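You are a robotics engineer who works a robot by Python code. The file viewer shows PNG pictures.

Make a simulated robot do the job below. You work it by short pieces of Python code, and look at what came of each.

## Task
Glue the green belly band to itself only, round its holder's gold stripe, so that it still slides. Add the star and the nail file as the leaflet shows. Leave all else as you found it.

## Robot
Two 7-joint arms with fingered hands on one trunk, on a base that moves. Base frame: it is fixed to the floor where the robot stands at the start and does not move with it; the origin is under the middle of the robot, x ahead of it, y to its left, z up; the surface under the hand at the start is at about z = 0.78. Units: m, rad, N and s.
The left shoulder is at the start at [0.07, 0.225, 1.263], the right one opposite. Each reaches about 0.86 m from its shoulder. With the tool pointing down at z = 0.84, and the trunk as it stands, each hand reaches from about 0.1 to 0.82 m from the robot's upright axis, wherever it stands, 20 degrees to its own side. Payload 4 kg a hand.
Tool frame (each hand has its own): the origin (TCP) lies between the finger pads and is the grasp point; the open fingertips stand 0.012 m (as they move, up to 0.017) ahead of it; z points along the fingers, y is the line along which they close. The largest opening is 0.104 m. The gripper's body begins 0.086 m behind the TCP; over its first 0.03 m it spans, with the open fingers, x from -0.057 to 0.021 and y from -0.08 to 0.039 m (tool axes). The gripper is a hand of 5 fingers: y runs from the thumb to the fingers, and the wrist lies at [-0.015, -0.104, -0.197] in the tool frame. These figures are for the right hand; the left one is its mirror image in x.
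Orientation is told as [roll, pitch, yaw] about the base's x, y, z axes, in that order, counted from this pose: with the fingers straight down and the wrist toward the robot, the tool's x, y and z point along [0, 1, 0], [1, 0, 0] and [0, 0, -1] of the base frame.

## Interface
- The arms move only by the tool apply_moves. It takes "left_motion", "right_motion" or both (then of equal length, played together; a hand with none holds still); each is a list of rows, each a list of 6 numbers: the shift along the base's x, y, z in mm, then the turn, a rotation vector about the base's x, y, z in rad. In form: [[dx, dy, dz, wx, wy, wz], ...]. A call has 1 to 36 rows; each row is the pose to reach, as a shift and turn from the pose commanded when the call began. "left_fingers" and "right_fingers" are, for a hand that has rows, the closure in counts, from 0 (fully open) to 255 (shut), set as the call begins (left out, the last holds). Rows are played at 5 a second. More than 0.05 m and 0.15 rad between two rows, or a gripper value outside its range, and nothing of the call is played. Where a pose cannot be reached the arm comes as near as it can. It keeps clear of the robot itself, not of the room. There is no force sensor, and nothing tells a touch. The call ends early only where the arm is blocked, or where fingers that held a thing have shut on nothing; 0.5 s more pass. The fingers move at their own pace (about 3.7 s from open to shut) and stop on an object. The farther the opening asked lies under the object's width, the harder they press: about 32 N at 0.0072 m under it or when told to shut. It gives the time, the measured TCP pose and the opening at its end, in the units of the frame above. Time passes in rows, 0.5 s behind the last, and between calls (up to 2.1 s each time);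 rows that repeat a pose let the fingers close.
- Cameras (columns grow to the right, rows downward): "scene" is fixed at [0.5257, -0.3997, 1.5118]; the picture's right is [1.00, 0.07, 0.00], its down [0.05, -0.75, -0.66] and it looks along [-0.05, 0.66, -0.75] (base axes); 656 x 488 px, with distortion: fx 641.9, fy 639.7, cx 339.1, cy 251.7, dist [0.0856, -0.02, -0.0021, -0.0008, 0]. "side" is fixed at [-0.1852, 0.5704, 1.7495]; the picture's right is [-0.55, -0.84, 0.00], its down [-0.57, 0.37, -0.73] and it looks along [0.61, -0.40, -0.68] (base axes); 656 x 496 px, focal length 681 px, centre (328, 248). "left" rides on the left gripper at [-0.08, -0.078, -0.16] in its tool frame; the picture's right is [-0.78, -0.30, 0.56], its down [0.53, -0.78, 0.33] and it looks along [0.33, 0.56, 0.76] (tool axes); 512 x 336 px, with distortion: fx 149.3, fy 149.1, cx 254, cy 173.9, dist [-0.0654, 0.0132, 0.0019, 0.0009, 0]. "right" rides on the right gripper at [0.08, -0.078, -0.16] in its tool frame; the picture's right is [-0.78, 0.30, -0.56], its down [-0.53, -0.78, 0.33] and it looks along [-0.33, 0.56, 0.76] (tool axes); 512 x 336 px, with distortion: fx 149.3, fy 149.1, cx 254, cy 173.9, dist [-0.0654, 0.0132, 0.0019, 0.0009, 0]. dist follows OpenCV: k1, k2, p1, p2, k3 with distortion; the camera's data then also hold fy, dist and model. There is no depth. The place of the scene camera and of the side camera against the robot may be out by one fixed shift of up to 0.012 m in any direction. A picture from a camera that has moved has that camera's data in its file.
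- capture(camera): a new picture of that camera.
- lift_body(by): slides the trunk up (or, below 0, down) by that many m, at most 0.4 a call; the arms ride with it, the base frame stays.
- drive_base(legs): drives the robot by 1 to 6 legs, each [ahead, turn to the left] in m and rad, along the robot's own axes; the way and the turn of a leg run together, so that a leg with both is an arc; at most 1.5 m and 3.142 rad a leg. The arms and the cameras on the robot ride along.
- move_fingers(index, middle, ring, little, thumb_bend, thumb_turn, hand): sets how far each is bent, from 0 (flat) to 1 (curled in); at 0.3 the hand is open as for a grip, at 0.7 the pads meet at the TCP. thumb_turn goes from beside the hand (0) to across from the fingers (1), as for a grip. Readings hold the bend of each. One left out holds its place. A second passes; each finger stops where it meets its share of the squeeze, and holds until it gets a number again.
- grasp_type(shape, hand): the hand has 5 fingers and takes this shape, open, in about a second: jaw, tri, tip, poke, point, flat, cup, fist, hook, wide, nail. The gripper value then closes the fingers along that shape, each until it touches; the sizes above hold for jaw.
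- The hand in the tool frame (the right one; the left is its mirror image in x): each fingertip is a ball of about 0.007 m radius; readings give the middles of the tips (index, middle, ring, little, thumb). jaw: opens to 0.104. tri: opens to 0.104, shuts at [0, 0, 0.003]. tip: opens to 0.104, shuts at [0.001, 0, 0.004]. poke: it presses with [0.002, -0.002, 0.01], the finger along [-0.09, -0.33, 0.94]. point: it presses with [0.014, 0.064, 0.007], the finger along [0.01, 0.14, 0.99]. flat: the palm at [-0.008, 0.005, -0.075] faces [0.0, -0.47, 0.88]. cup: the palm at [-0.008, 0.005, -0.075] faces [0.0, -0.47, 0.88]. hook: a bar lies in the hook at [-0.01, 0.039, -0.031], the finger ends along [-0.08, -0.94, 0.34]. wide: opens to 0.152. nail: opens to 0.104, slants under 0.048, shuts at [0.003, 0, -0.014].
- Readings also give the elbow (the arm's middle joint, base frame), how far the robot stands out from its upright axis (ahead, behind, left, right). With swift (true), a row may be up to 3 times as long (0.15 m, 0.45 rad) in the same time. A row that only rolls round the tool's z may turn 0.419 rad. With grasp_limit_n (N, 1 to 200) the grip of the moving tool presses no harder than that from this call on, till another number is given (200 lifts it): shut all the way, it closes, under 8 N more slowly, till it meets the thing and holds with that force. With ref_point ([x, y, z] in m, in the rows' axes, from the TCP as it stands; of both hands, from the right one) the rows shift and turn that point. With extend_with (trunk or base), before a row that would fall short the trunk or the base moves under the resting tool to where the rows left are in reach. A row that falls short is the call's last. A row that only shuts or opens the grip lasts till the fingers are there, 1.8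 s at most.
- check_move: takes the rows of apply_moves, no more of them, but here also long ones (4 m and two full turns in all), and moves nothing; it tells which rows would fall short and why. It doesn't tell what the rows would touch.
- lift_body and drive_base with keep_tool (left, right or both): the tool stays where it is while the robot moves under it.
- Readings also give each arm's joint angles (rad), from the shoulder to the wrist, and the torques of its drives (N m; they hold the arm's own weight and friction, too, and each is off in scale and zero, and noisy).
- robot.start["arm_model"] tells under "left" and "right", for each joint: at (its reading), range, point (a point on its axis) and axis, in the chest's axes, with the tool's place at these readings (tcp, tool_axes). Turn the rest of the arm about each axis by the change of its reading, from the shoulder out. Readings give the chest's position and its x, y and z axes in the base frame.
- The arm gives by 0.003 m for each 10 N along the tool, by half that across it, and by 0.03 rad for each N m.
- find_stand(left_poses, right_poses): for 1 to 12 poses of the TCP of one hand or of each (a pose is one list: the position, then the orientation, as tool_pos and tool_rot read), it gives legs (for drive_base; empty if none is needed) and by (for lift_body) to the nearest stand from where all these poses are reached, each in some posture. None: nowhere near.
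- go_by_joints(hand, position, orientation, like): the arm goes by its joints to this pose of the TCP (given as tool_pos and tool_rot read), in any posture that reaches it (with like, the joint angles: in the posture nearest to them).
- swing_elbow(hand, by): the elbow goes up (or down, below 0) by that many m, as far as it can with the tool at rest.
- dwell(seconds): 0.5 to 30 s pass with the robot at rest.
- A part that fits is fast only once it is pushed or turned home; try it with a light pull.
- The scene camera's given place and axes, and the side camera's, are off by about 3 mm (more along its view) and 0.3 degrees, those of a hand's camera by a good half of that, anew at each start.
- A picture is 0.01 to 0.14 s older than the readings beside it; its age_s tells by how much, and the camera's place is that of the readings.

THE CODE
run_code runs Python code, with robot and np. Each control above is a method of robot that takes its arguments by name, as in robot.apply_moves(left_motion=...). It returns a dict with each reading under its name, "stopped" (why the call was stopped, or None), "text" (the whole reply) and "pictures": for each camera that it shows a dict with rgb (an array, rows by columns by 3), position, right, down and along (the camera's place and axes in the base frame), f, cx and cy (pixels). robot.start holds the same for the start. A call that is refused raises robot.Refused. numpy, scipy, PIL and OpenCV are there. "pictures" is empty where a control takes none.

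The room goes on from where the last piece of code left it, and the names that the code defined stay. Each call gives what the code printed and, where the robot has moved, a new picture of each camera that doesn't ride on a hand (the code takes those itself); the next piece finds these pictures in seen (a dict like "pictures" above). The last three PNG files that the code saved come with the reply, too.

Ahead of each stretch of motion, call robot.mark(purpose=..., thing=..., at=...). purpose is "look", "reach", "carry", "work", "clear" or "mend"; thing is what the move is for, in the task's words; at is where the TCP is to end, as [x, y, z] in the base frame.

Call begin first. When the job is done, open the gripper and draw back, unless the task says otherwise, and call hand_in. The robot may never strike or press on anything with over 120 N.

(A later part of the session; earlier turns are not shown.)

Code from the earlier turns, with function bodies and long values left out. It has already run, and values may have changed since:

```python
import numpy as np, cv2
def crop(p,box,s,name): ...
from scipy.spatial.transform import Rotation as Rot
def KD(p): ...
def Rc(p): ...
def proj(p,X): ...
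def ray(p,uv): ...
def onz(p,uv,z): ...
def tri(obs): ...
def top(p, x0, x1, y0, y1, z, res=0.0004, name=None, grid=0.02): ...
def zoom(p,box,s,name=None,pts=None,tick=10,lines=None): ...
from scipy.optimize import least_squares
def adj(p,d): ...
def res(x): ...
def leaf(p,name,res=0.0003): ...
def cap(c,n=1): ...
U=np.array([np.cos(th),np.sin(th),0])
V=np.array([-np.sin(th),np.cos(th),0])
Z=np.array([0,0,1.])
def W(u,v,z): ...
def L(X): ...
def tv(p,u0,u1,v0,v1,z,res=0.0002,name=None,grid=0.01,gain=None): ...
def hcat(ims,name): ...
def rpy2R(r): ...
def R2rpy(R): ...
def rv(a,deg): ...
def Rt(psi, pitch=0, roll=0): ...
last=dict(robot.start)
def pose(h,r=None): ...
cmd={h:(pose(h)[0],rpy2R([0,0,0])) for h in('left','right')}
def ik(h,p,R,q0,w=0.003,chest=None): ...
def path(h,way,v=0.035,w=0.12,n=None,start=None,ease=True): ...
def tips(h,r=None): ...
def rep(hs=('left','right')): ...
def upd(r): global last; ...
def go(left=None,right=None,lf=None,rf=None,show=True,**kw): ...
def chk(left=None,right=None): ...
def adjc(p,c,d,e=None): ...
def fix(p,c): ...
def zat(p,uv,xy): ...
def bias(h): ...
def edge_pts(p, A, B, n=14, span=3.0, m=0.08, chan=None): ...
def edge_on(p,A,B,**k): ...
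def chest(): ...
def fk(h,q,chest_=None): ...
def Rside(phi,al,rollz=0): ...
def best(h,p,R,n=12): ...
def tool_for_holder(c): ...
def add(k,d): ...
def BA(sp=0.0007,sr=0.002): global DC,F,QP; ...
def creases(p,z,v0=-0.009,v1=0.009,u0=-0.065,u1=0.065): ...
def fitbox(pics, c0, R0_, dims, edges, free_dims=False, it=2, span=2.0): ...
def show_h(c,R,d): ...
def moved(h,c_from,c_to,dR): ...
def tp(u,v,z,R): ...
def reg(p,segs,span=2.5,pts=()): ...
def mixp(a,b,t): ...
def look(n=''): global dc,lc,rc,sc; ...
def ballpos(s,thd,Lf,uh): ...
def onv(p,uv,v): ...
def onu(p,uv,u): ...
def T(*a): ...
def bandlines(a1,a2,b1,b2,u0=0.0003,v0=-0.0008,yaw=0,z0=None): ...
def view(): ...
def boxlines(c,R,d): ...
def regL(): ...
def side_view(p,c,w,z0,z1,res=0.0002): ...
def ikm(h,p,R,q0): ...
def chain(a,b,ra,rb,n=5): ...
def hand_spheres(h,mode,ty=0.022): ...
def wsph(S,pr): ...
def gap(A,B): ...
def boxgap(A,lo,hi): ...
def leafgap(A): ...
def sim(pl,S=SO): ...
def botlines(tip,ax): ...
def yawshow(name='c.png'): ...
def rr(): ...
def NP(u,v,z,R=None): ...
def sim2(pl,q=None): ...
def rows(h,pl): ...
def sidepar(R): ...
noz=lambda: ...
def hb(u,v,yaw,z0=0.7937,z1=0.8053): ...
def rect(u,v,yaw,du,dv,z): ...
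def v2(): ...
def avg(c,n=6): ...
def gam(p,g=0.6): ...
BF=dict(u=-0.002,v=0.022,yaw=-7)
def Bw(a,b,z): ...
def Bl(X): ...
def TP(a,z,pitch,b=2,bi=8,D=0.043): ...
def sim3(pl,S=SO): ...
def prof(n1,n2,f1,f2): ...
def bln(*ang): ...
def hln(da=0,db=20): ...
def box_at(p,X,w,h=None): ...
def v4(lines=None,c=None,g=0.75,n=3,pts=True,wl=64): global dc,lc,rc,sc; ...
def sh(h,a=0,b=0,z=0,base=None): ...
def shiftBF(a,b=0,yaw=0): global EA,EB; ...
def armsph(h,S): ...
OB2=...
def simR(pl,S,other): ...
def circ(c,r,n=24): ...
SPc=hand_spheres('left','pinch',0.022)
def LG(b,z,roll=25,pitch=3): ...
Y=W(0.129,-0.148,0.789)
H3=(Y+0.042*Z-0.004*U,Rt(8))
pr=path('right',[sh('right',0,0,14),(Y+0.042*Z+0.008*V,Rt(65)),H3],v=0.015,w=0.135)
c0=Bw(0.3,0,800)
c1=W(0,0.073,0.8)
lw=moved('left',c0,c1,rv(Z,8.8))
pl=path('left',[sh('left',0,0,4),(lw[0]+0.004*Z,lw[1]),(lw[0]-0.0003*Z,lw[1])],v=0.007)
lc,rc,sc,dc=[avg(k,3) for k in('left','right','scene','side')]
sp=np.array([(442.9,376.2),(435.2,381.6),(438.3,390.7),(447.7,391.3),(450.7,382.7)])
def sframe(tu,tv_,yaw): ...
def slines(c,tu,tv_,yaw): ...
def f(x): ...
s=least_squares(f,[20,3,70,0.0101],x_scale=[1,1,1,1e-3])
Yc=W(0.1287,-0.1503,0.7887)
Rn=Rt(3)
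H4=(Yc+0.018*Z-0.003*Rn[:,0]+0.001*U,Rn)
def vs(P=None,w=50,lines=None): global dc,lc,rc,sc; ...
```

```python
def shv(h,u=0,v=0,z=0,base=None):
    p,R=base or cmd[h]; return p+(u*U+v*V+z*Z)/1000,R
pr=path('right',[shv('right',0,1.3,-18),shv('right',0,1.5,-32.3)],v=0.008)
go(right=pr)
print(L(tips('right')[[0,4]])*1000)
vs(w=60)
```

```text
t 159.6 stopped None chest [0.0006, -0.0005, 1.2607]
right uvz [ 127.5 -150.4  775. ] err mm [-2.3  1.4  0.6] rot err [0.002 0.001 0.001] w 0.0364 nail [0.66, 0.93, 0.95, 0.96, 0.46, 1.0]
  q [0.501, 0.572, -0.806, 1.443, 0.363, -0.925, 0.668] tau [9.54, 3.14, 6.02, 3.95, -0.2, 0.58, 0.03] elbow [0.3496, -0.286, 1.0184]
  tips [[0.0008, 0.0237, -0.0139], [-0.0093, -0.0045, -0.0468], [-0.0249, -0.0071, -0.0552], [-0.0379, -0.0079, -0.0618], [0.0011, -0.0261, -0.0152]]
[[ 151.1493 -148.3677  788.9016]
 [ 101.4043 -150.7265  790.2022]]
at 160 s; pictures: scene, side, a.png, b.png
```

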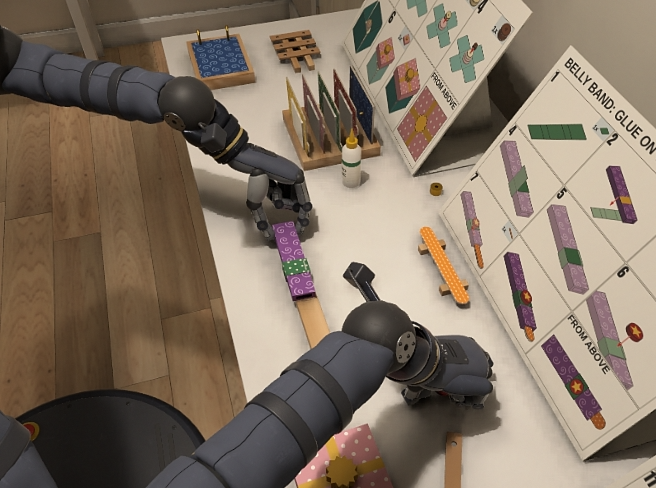

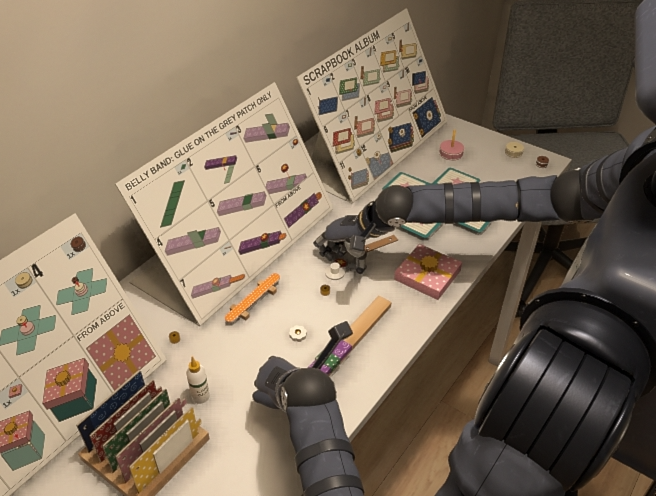

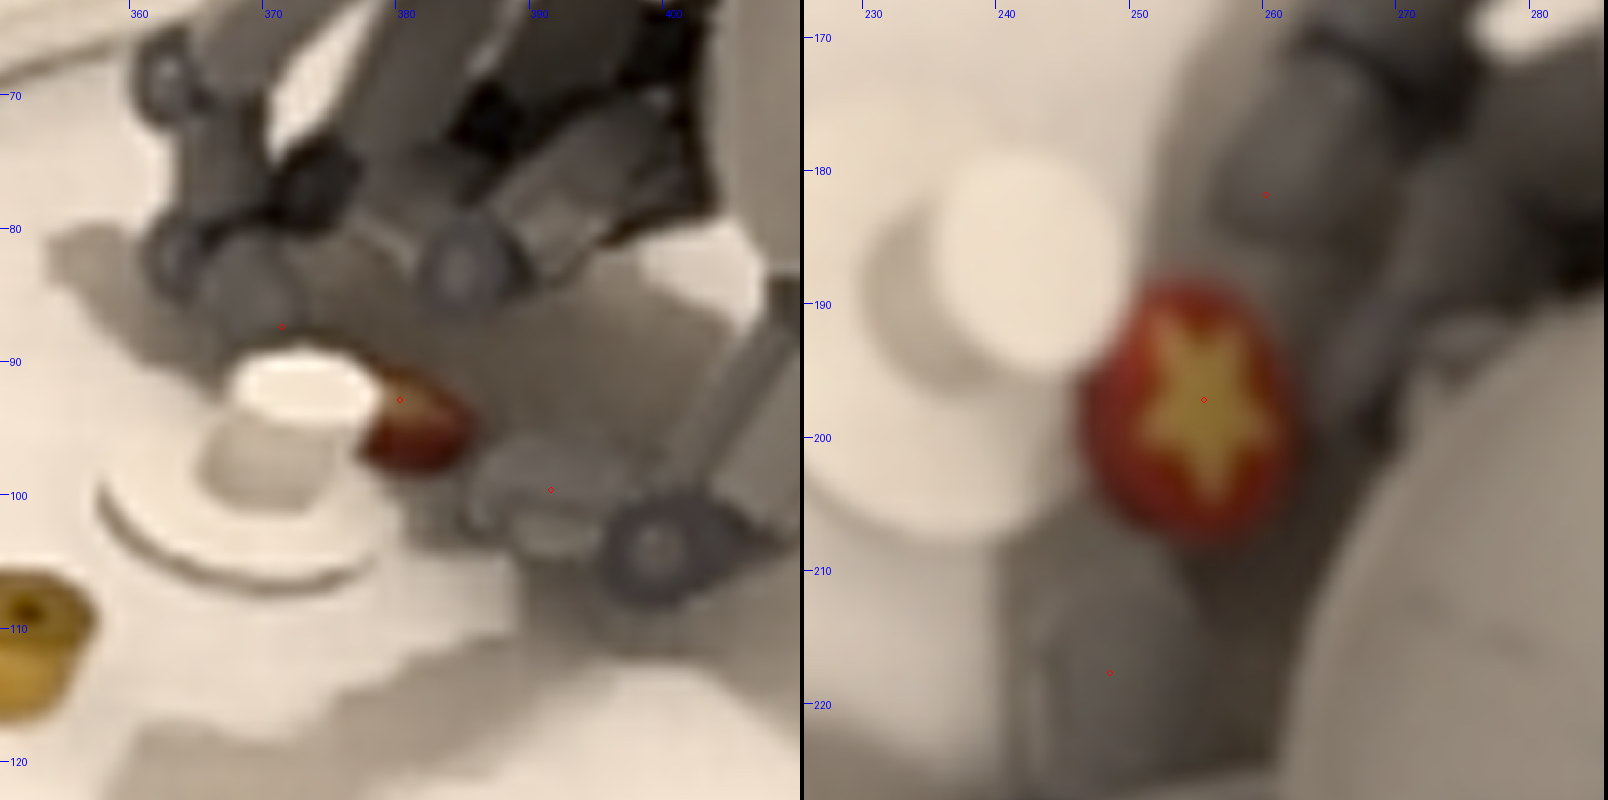

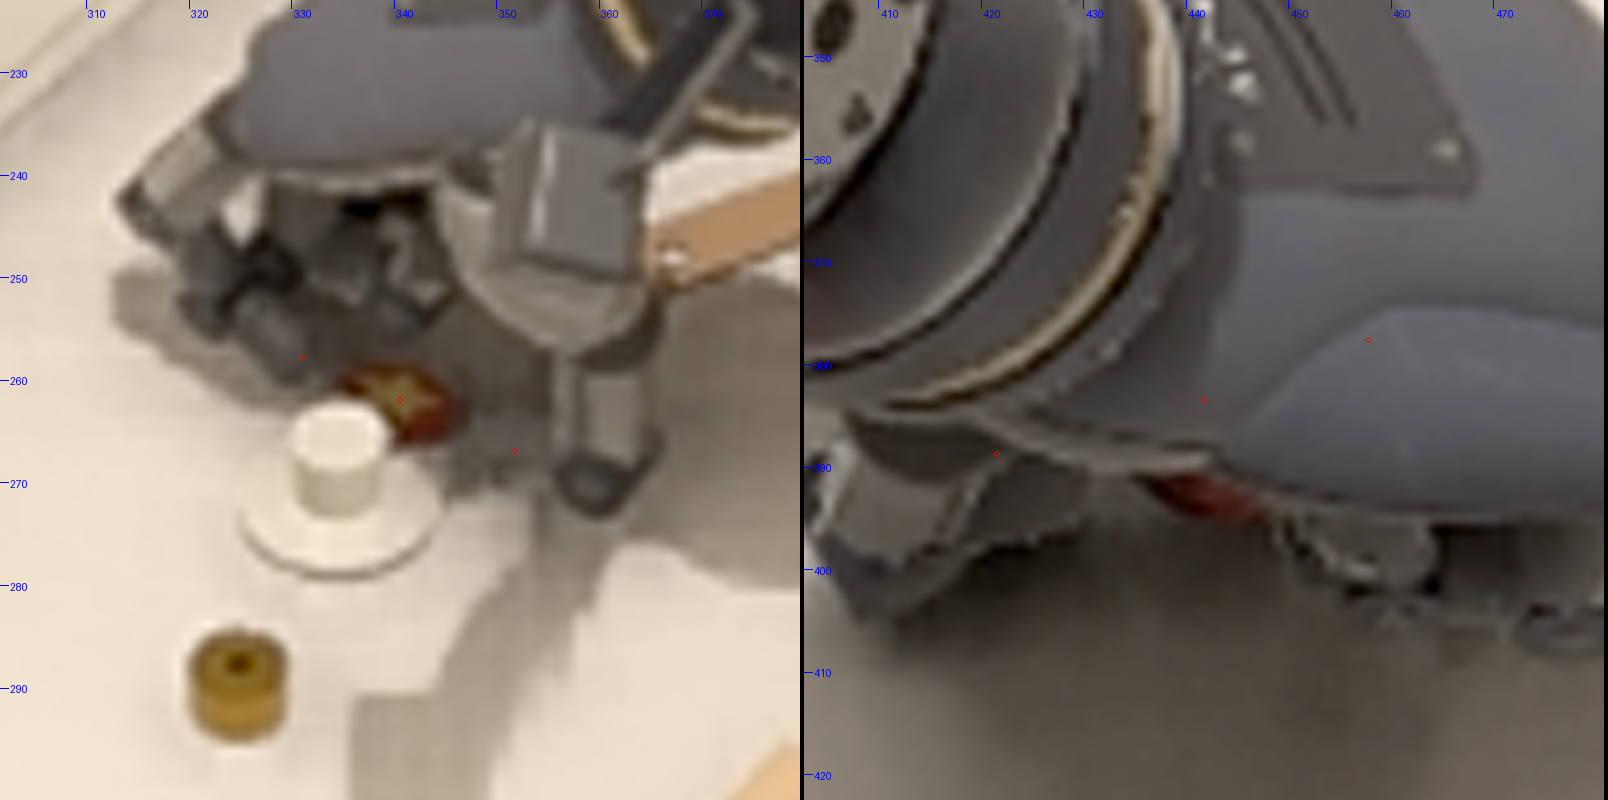

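```python
go(right=[shv('right',1.2,-1.0,0)]*7,rf=255,grasp_limit_n=5)
print(L(tips('right')[[0,4]])*1000)
vs(w=60); import shutil; shutil.copy('a.png','c.png')
if last['right_width']>0.014:
    go(right=[shv('right',0,v_,z) for v_,z in((0,4),(-1,10),(-2,17),(-2,25),(-2,30))])
    print(L(tips('right')[[0,4]])*1000)
    vs(tips('right')[[0,4]].mean(0),w=50)
```

```text
t 161.5 stopped None chest [0.0007, -0.0005, 1.2607]
right uvz [ 128.5 -153.4  772.8] err mm [-2.5 -0.6 -1.6] rot err [0.002 0.001 0.001] w 0.0185 nail [0.73, 0.98, 1.0, 1.0, 0.5, 1.0]
  q [0.501, 0.571, -0.806, 1.438, 0.365, -0.92, 0.665] tau [9.88, 3.34, 6.14, 3.84, -0.18, 0.58, -0.01] elbow [0.3496, -0.286, 1.0184]
  tips [[0.0019, 0.0155, -0.0139], [-0.0096, -0.0047, -0.0545], [-0.0253, -0.0065, -0.0611], [-0.0366, -0.0071, -0.068], [0.0035, -0.0178, -0.0153]]
[[ 143.912  -150.663   786.7038]
 [ 110.5742 -150.8439  788.107 ]]
t 162.9 stopped None chest [0.0007, -0.0005, 1.2607]
right uvz [ 129.  -154.   803.1] err mm [-2.   0.8 -1.3] rot err [0.002 0.001 0.001] w 0.0179 nail [0.72, 1.0, 1.0, 1.0, 0.5, 1.0]
  q [0.518, 0.602, -0.787, 1.518, 0.398, -0.995, 0.66] tau [10.28, 3.19, 6.36, 3.88, -0.14, 0.47, -0.06] elbow [0.3536, -0.2912, 1.0274]
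  tips [[0.0041, 0.0161, -0.0125], [-0.0086, -0.0026, -0.0571], [-0.0256, -0.0063, -0.0636], [-0.0369, -0.0062, -0.0698], [0.0035, -0.0178, -0.0153]]
[[ 144.9044 -149.0552  815.6082]
 [ 111.0849 -151.4677  818.407 ]]
at 163 s; pictures: scene, side, c.png, a.png, b.png
```

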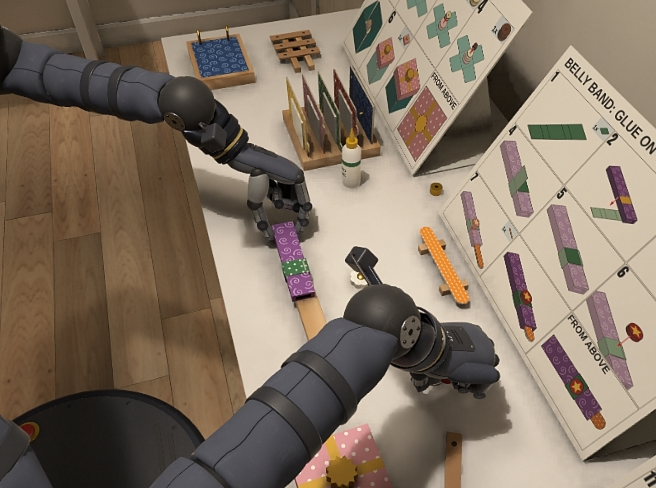

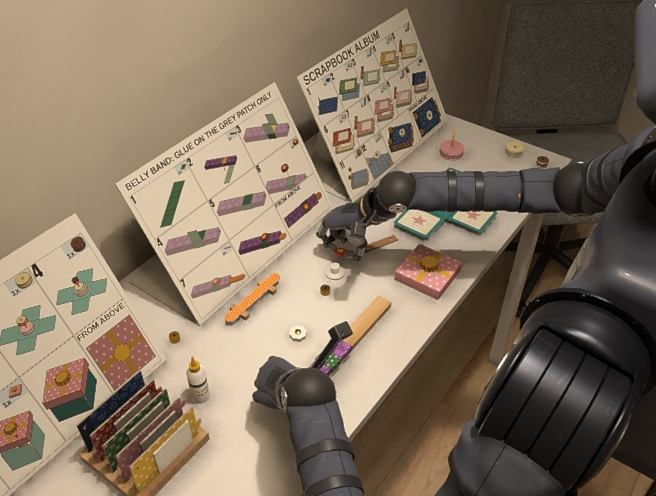

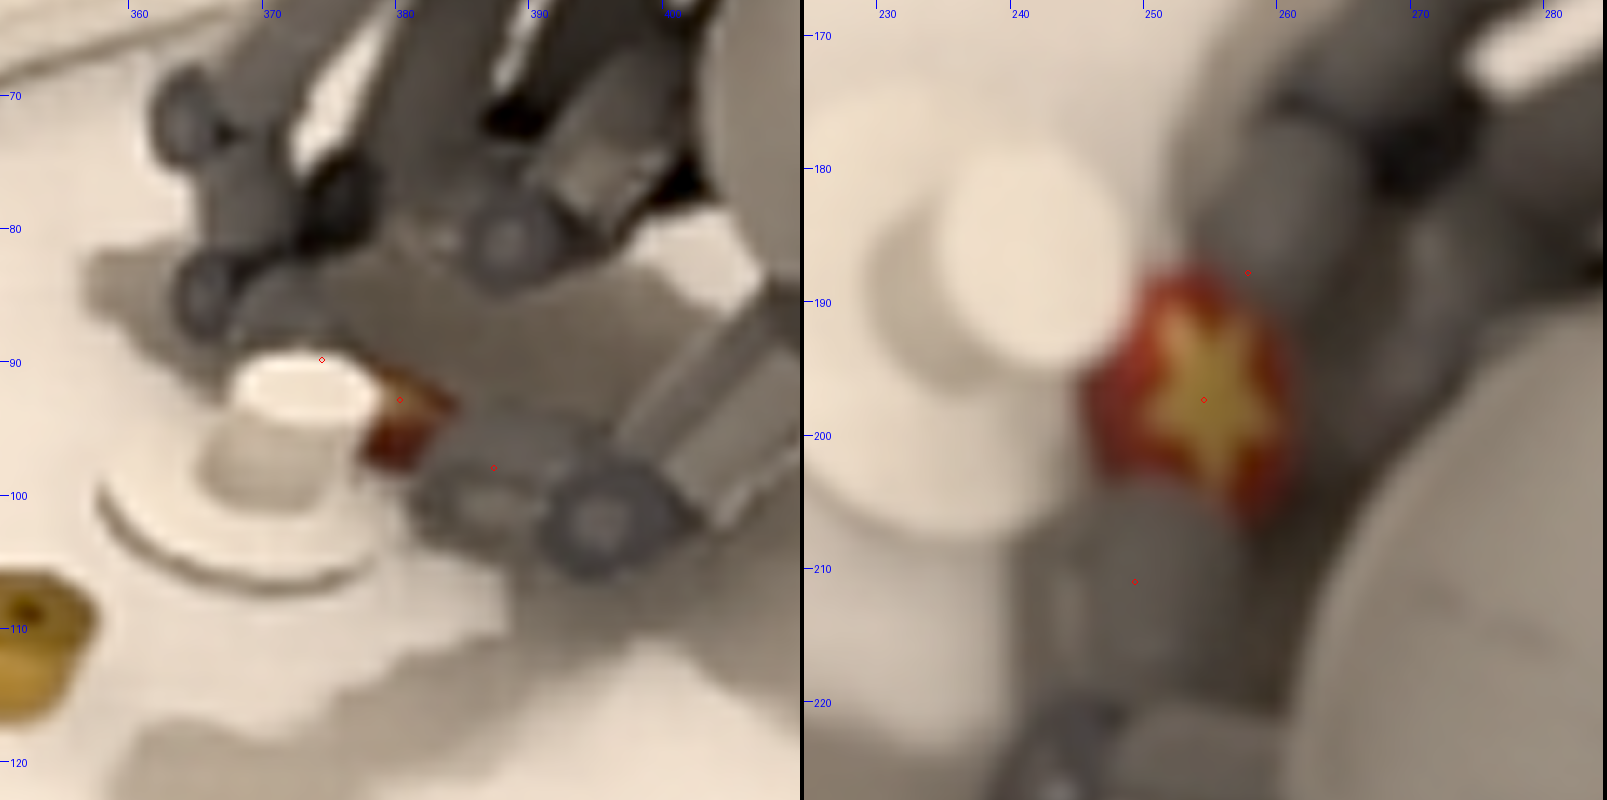

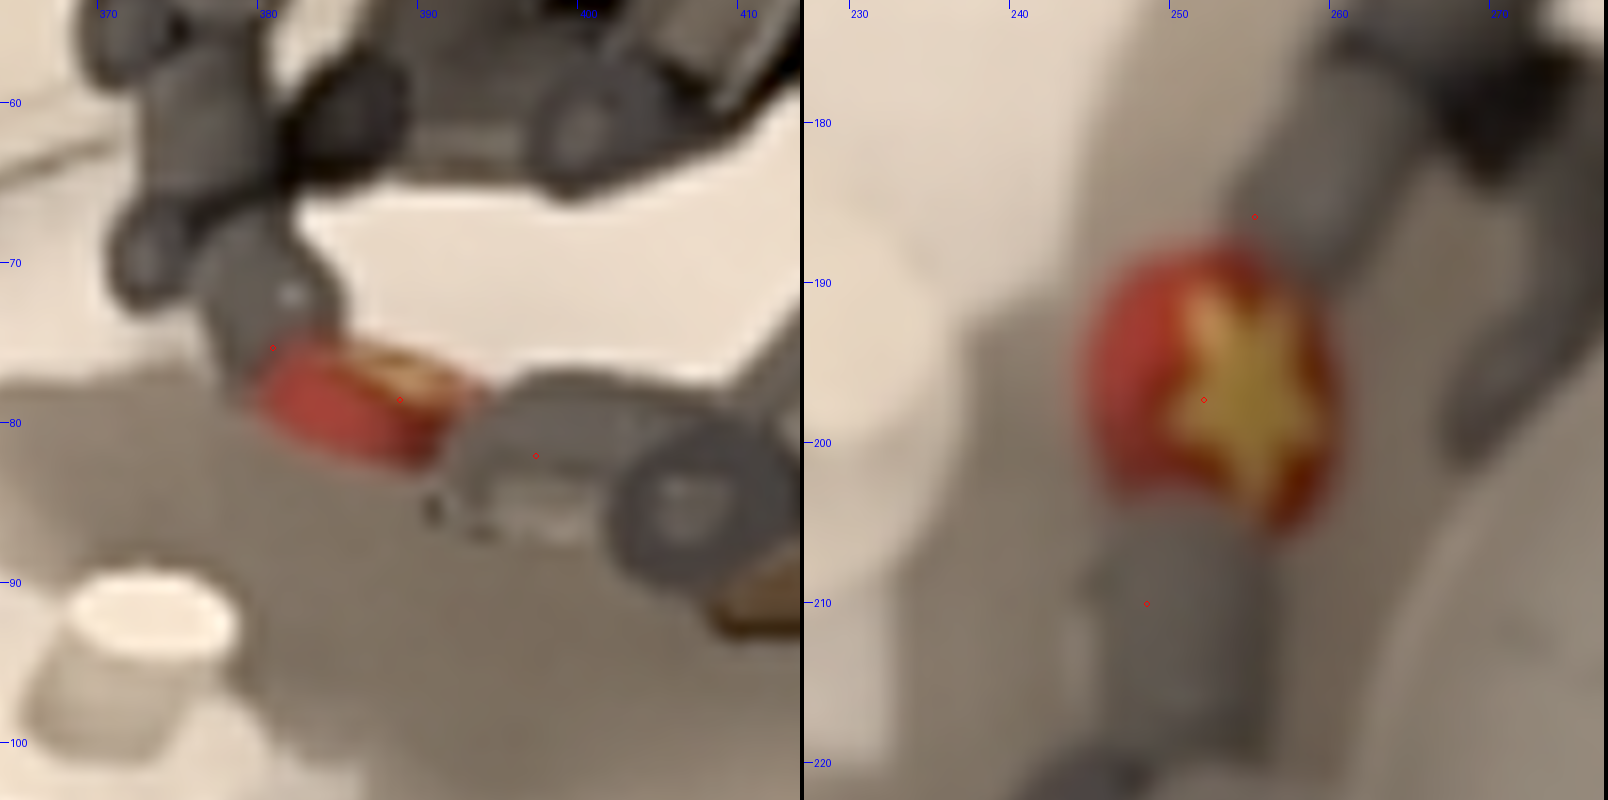

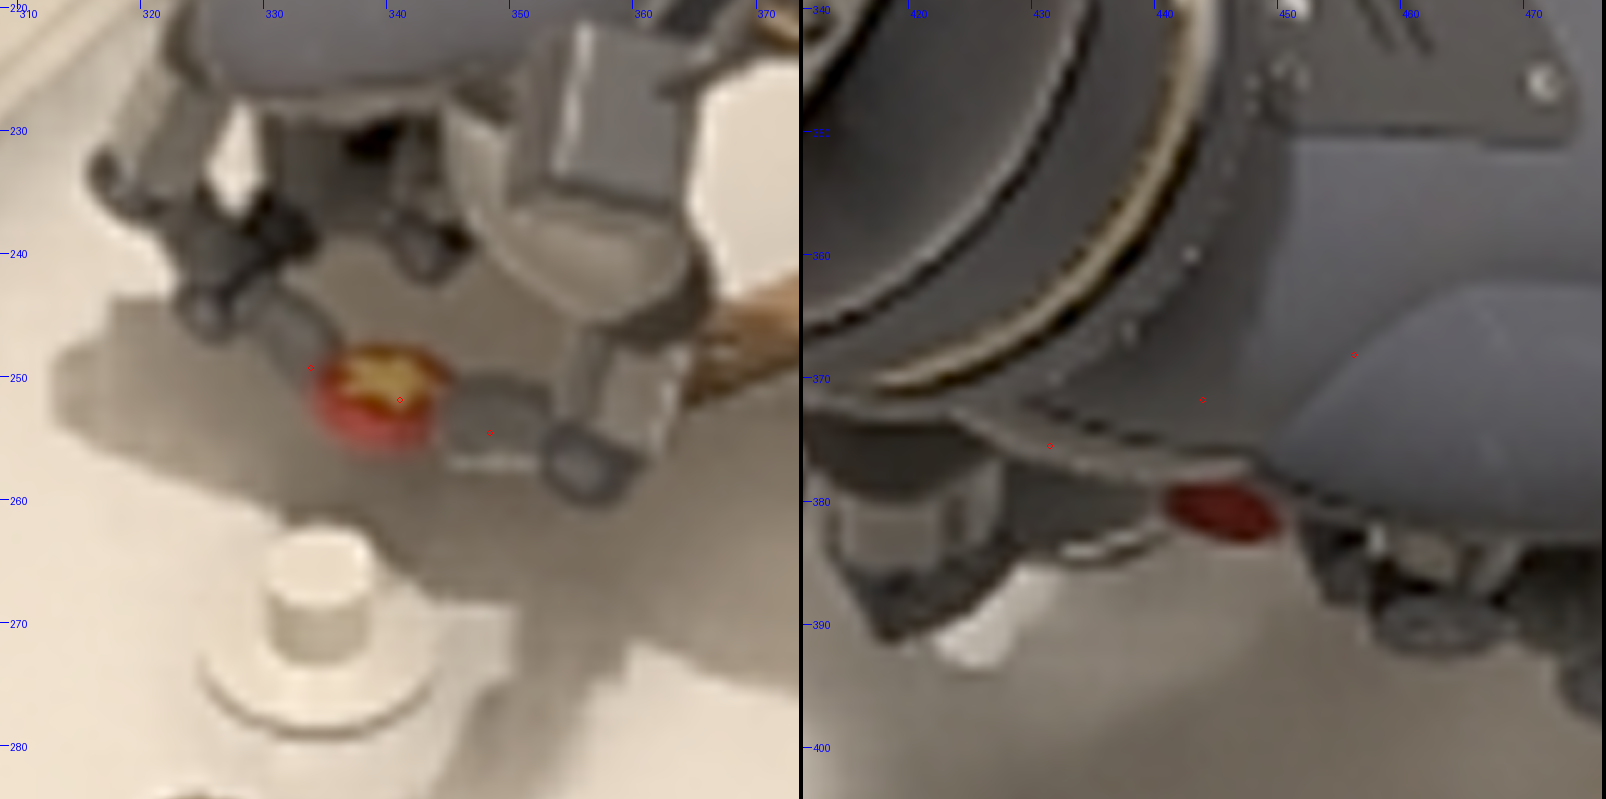

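```python
Yh=T((rc,(254.8,197.1)),(lc,(388.2,76.8)),(dc,(340,250.2)))
hcat([zoom(gam(p,0.7),box_at(p,Yh,30),17,None,tick=5,lines=slines(Yh,16,0,-2)) for p in(lc,rc,dc)],'a.png')
hcat([zoom(gam(p,0.7),box_at(p,Yh,30),17,None,tick=5,lines=slines(Yh,13,3,-2)) for p in(lc,rc,dc)],'b.png')
zoom(gam(lc,0.8),box_at(lc,Bw(0,0,808),50),16,'c.png',lines=bln(90,90,90,90)+hln()+circ(Bw(0,0,808.5),0.012))
```

```text
[ 131.8 -153.   817.2] [array([ 0.2, -1.3]), array([0.4, 0.3]), array([0.3, 0.1])]
at 163 s; pictures: a.png, b.png, c.png
```

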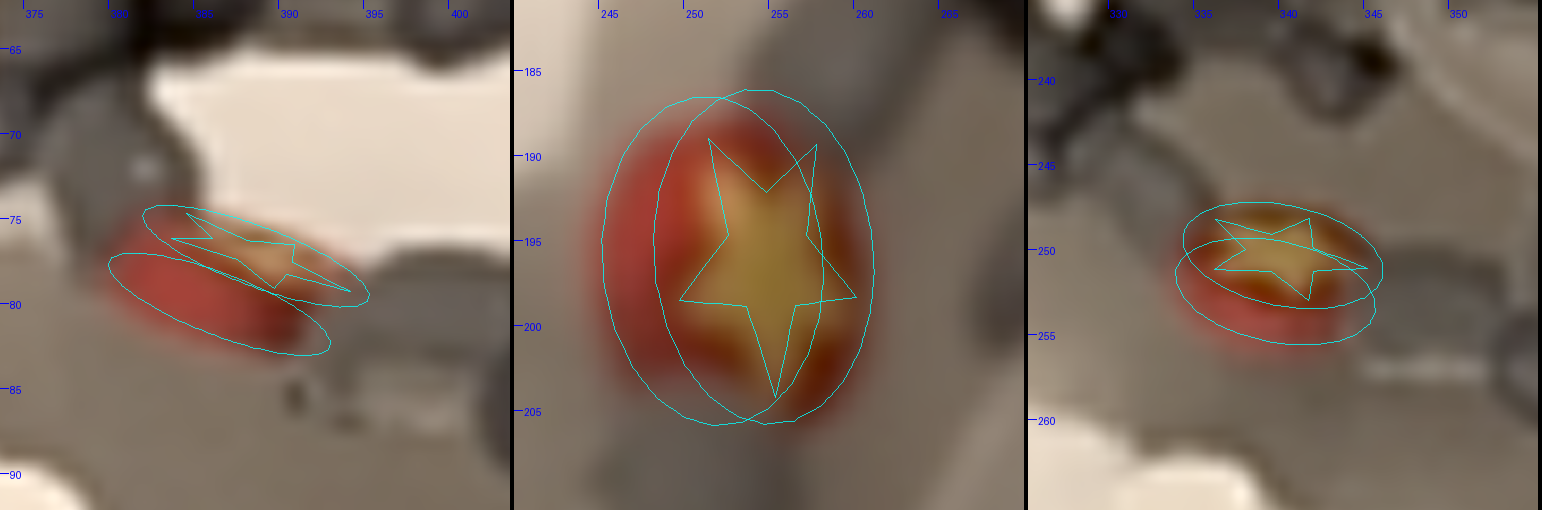

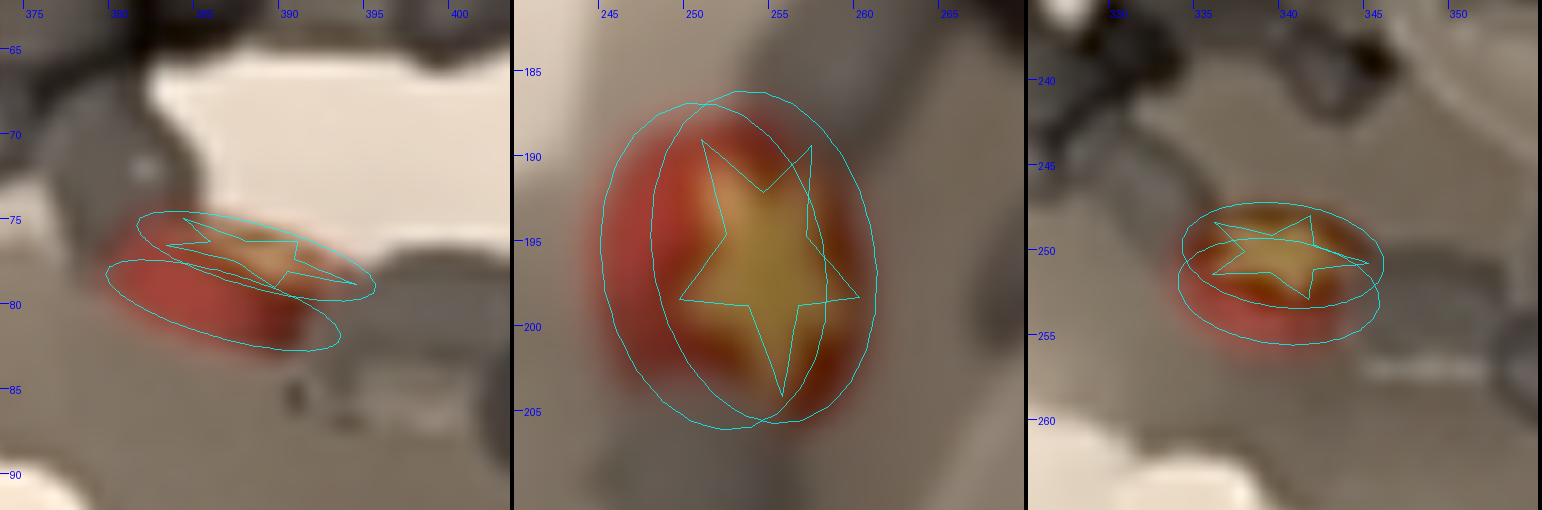

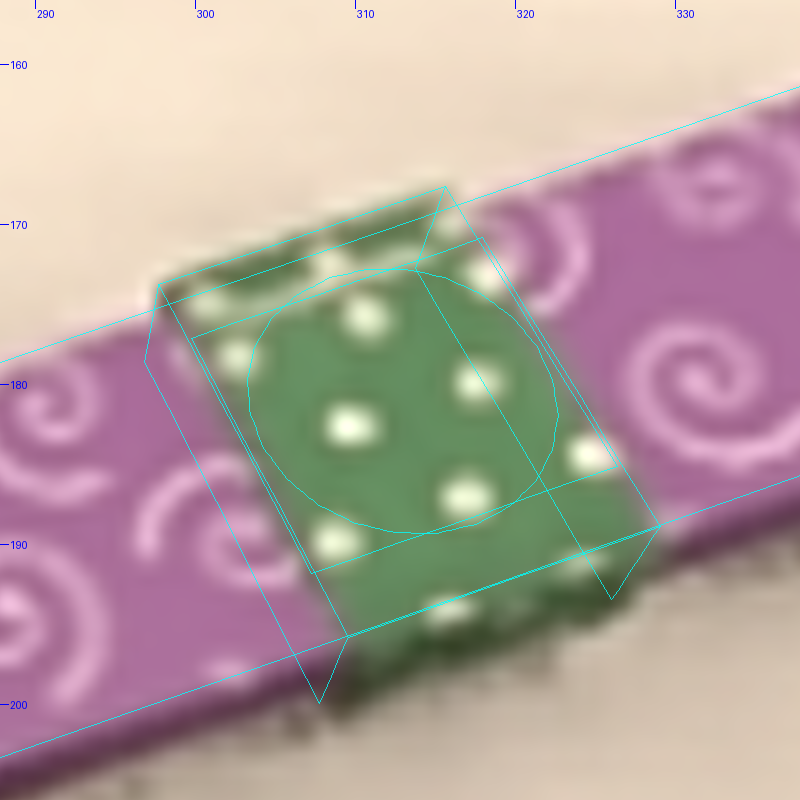

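```python
p_,R_=pose('right')
Yh=W(0.1292,-0.1509,0.819)
sT=R_.T@(Yh-p_); e1,e2,n=sframe(14,1,-2); MS=R_.T@np.stack([e1,e2,n],1); print(sT)
def nail_spheres(t=0.017):
    S=hand_spheres('right','pinch',t)*1000; t=t*1000
    ex=chain([6,30,-61],[4,t+34,-42],10,10)+chain([4,t+34,-42],[3,t+19,-19],10,9)+chain([3,t+19,-19],[3,t,-14],9,7.5)+chain([8,-35,-85],[4,-t-26,-50],17,13)+chain([4,-t-26,-50],[3,-t-24,-17],11,9)+chain([3,-t-24,-17],[3,-t,-15],9,7.5)
    keep=S[:len(S)-len(chain([0,0,0],[1,1,1],1,1))*4]
    return np.vstack([keep,ex])/1000
SN=nail_spheres()
def SPOSE(a,b,z,yaw=72):
    Rm=rv(Z,BF['yaw']+yaw)@np.stack([U,V,Z],1)@MS.T
    return Bw(a,b,z)-Rm@sT,Rm
SLA=armsph('left',SPc)
OB2['holder']=([-0.018,0.022,0.7],[0.016,0.164,0.8055]); OB2['star']=([0.114,-0.135,0.7],[0.134,-0.116,0.801])
Hs=SPOSE(-0.5,0,827)
mid=SPOSE(70,-120,848,36)
pr=path('right',[shv('right',-3,3,12),mid,SPOSE(4,-8,836),Hs],v=0.03,w=0.13)
simR(pr+[SPOSE(-0.5,0,814)],SN,SLA); simR([SPOSE(-0.5,0,814)],nail_spheres(0.024),SLA); chk(right=pr+[SPOSE(-0.5,0,813)])
```

```text
[ 0.0031  0.0003 -0.0159]
[ 130. -154.  811.] [ 0.53  0.61 -0.78  1.54  0.4  -1.02  0.66] 0.0 L 201.2 [36.5, 169.7, 29.1, 22.3, 175.6, 69.8] 79.1
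[ 125. -148.  819.] [ 0.53  0.62 -0.79  1.58  0.41 -1.03  0.64] 0.0 L 193.3 [44.5, 171.9, 26.2, 26.4, 172.8, 69.6] 87.6
[ 116. -136.  824.] [ 0.54  0.64 -0.83  1.63  0.42 -1.02  0.57] 0.0 L 177.0 [50.1, 167.2, 22.1, 29.9, 159.0, 59.3] 100.2
[ 106. -119.  828.] [ 0.54  0.65 -0.87  1.68  0.42 -1.02  0.5 ] 0.0 L 159.2 [54.1, 153.3, 26.2, 34.4, 138.8, 49.9] 113.6
[  95. -100.  831.] [ 0.55  0.65 -0.92  1.72  0.42 -1.02  0.43] 0.0 L 141.3 [56.6, 136.4, 38.4, 44.8, 116.3, 45.8] 124.6
[ 84. -79. 833.] [ 0.57  0.64 -0.96  1.76  0.41 -1.02  0.36] 0.0 L 125.0 [57.9, 116.2, 54.7, 55.1, 94.5, 46.9] 134.1
[ 73. -59. 833.] [ 0.58  0.62 -1.01  1.78  0.41 -1.02  0.29] 0.0 L 111.8 [58.1, 94.0, 71.5, 68.2, 75.8, 52.7] 143.6
[ 61. -38. 833.] [ 0.6   0.62 -1.06  1.8   0.45 -0.99  0.21] 0.0 L 105.9 [57.8, 71.8, 88.1, 86.1, 61.2, 65.3] 152.6
[ 49. -14. 832.] [ 0.62  0.6  -1.1   1.81  0.5  -0.96  0.12] 0.0 L 101.0 [56.8, 50.8, 107.1, 109.5, 52.0, 75.8] 162.2
[ 36.  10. 830.] [ 0.64  0.58 -1.15  1.8   0.56 -0.93  0.02] 0.0 L 87.0 [54.9, 37.0, 127.7, 133.4, 53.1, 94.9] 172.1
[ 24.  34. 827.] [ 0.67  0.55 -1.19  1.79  0.62 -0.9  -0.08] 0.0 L 62.6 [51.9, 28.1, 148.4, 156.7, 58.5, 116.6] 181.9
[ 13.  56. 823.] [ 0.69  0.52 -1.24  1.77  0.69 -0.87 -0.19] 0.0 L 41.1 [47.7, 23.0, 166.5, 175.2, 58.3, 132.1] 190.8
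[  6.  68. 817.] [ 0.7   0.5  -1.26  1.75  0.7  -0.86 -0.22] 0.0 L 32.7 [41.7, 17.0, 171.2, 185.0, 57.7, 140.0] 193.6
[  5.  71. 812.] [ 0.69  0.49 -1.26  1.74  0.69 -0.85 -0.22] 0.0 L 31.4 [37.0, 12.3, 171.0, 188.1, 55.5, 142.4] 192.9
[  5.  71. 799.] [ 0.67  0.48 -1.27  1.71  0.68 -0.82 -0.23] 0.0 L 24.7 [24.0, -0.7, 161.6, 186.8, 45.1, 139.8] 186.5
[  5.  71. 799.] [ 0.68  0.48 -1.28  1.71  0.68 -0.82 -0.22] 0.1 L 18.9 [24.0, -0.7, 161.6, 182.8, 45.1, 136.9] 186.5
every row is in reach
right fingertips at the last pose, as now bent (base frame): [[0.423, 0.189, 0.809], [0.426, 0.17, 0.855], [0.44, 0.168, 0.865], [0.451, 0.17, 0.874], [0.427, 0.155, 0.811]]
at 163 s; pictures: scene, side
```

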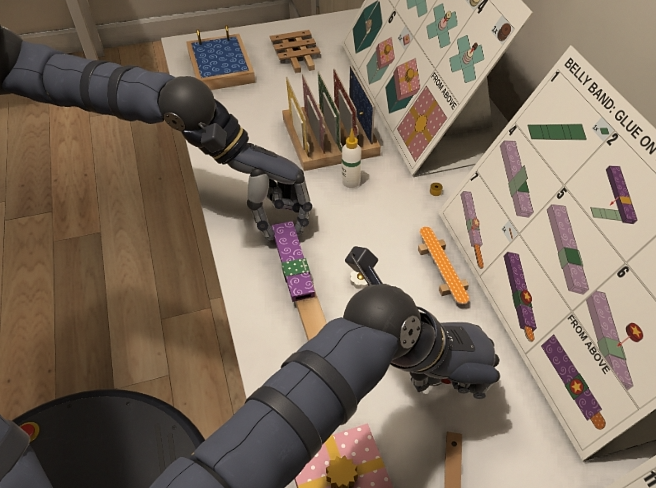

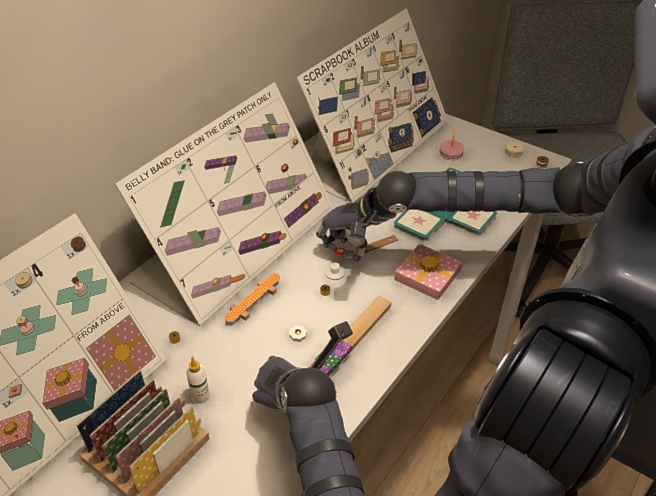

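```python
robot.mark(purpose='carry',thing='star',at=[float(x) for x in SPOSE(-0.5,0,814)[0]])
go(right=pr)
def starpos():
    p,R=pose('right'); return p+R@sT
print(Bl(starpos()),Bl(tips('right')[[0,4]]))
vs(starpos()-0.005*Z,w=60,lines=slines(starpos(),0,0,-1.2)+rect(L(Bw(-0.5,0,0))[0],BF['v'],BF['yaw'],0.0175,0.013,0.8083))
```

```text
t 166.0 stopped None chest [0.0008, -0.0005, 1.2612]
right uvz [  4.2  72.6 809.8] err mm [-0.3  1.5 -2.5] rot err [-0.002  0.001 -0.001] w 0.0183 nail [0.73, 1.0, 1.0, 1.0, 0.5, 1.0]
  q [0.702, 0.49, -1.288, 1.73, 0.688, -0.838, -0.202] tau [9.31, -0.25, 6.83, 3.93, -0.03, 0.68, 0.07] elbow [0.3795, -0.2413, 1.0369]
  tips [[0.0029, 0.0156, -0.0138], [-0.0086, -0.0026, -0.0571], [-0.0249, -0.0051, -0.0637], [-0.0369, -0.0062, -0.0698], [0.0023, -0.0184, -0.015]]
[ -0.8559   1.564  824.4879] [[  3.2566  16.3012 822.5341]
 [ -4.0919 -16.8991 823.7749]]
at 166 s; pictures: scene, side, a.png, b.png
```

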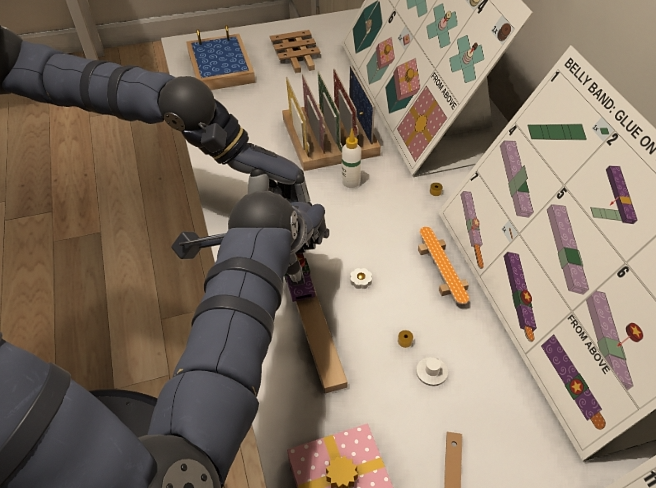

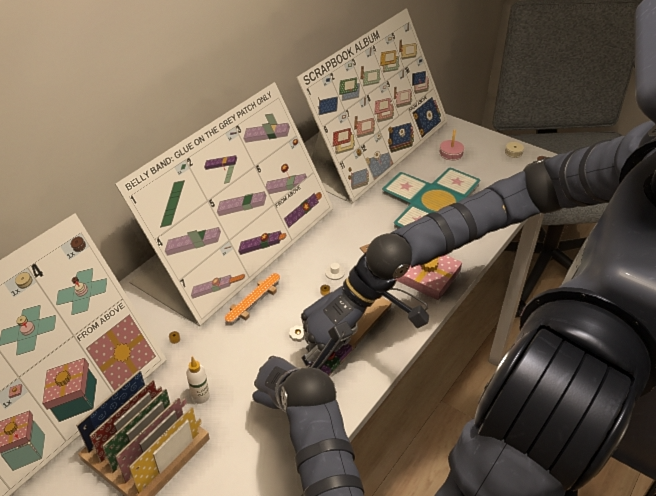

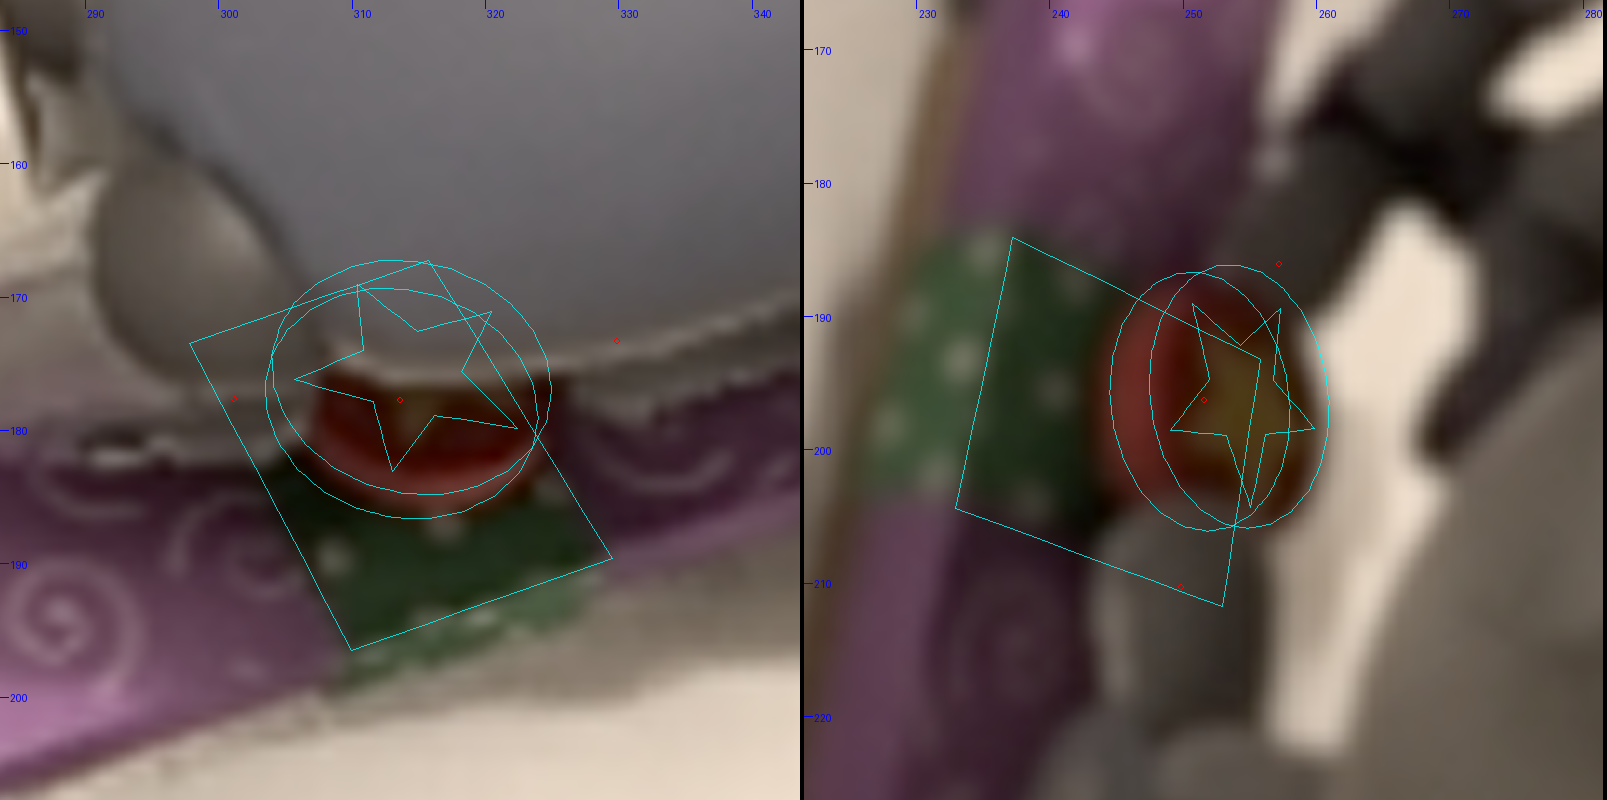

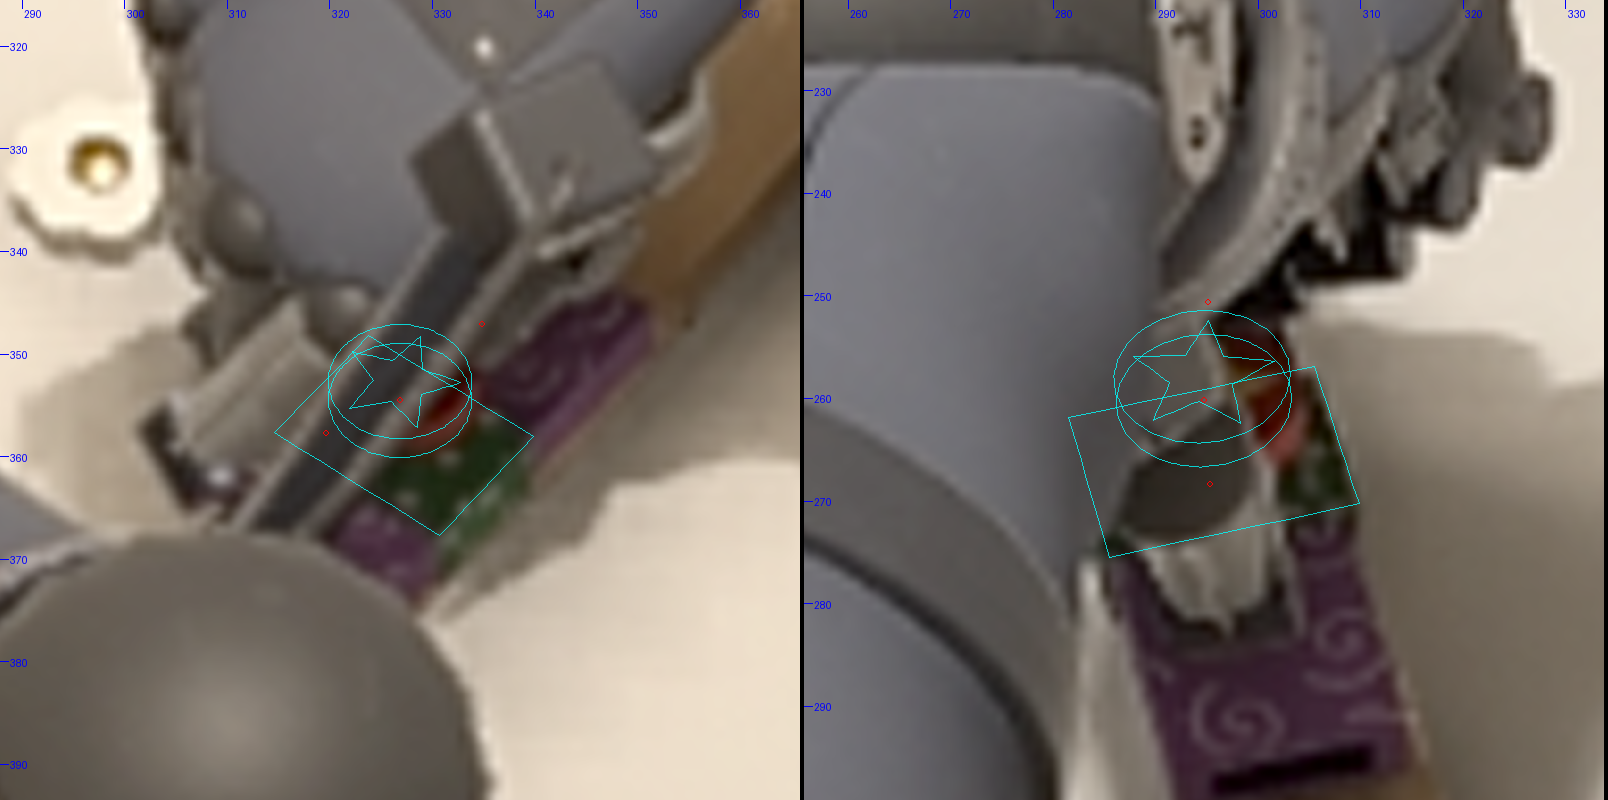

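```python
go(right=path('right',[sh('right',0.2,-0.9,-6),sh('right',0.3,-0.9,-12.3)],n=5))
print(Bl(starpos()),Bl(tips('right')[[0,4]])); rep(['left'])
vs(Bw(0,0,810),w=60,lines=slines(starpos(),0,0,-1.2)[:2]+rect(L(Bw(-0.5,0,0))[0],BF['v'],BF['yaw'],0.0175,0.013,0.8075))
```

```text
t 167.4 stopped None chest [-0.0005, 0.0001, 1.2617]
right uvz [  4.7  72.2 802.8] err mm [-0.1  2.   2.8] rot err [ 0.002 -0.001 -0.   ] w 0.019 nail [0.73, 1.0, 1.0, 1.0, 0.5, 1.0]
  q [0.691, 0.489, -1.292, 1.709, 0.684, -0.81, -0.211] tau [7.69, 0.69, 4.73, 2.31, 0.07, 0.14, -0.09] elbow [0.3793, -0.2407, 1.0352]
  tips [[0.0024, 0.0149, -0.0153], [-0.0086, -0.0026, -0.0571], [-0.0249, -0.0051, -0.0637], [-0.0369, -0.0062, -0.0698], [0.0022, -0.0194, -0.0148]]
[ -0.4023   1.1158 817.4753] [[  3.6621  15.1448 817.1561]
 [ -3.6995 -18.3541 816.5135]]
t 167.4 stopped None chest [-0.0005, 0.0001, 1.2617]
left uvz [ -1.6 149.6 805.8] err mm [-0.1 -0.9 -0.3] rot err [ 0.001 -0.005 -0.005] w 0.0286 tip [0.59, 1.0, 1.0, 1.0, 0.59, 1.0]
  q [0.119, 0.508, -0.635, 1.887, 0.346, -0.948, 0.897] tau [7.35, 2.53, 2.9, 5.94, -0.16, 0.81, -0.07] elbow [-0.0247, 0.3908, 0.9721]
  tips [[0.0001, 0.0215, 0.0043], [0.0095, -0.0019, -0.0587], [0.0249, -0.0053, -0.0657], [0.0366, -0.0068, -0.07], [0.0009, -0.0223, 0.0034]]
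at 167 s; pictures: scene, side, a.png, b.png
```

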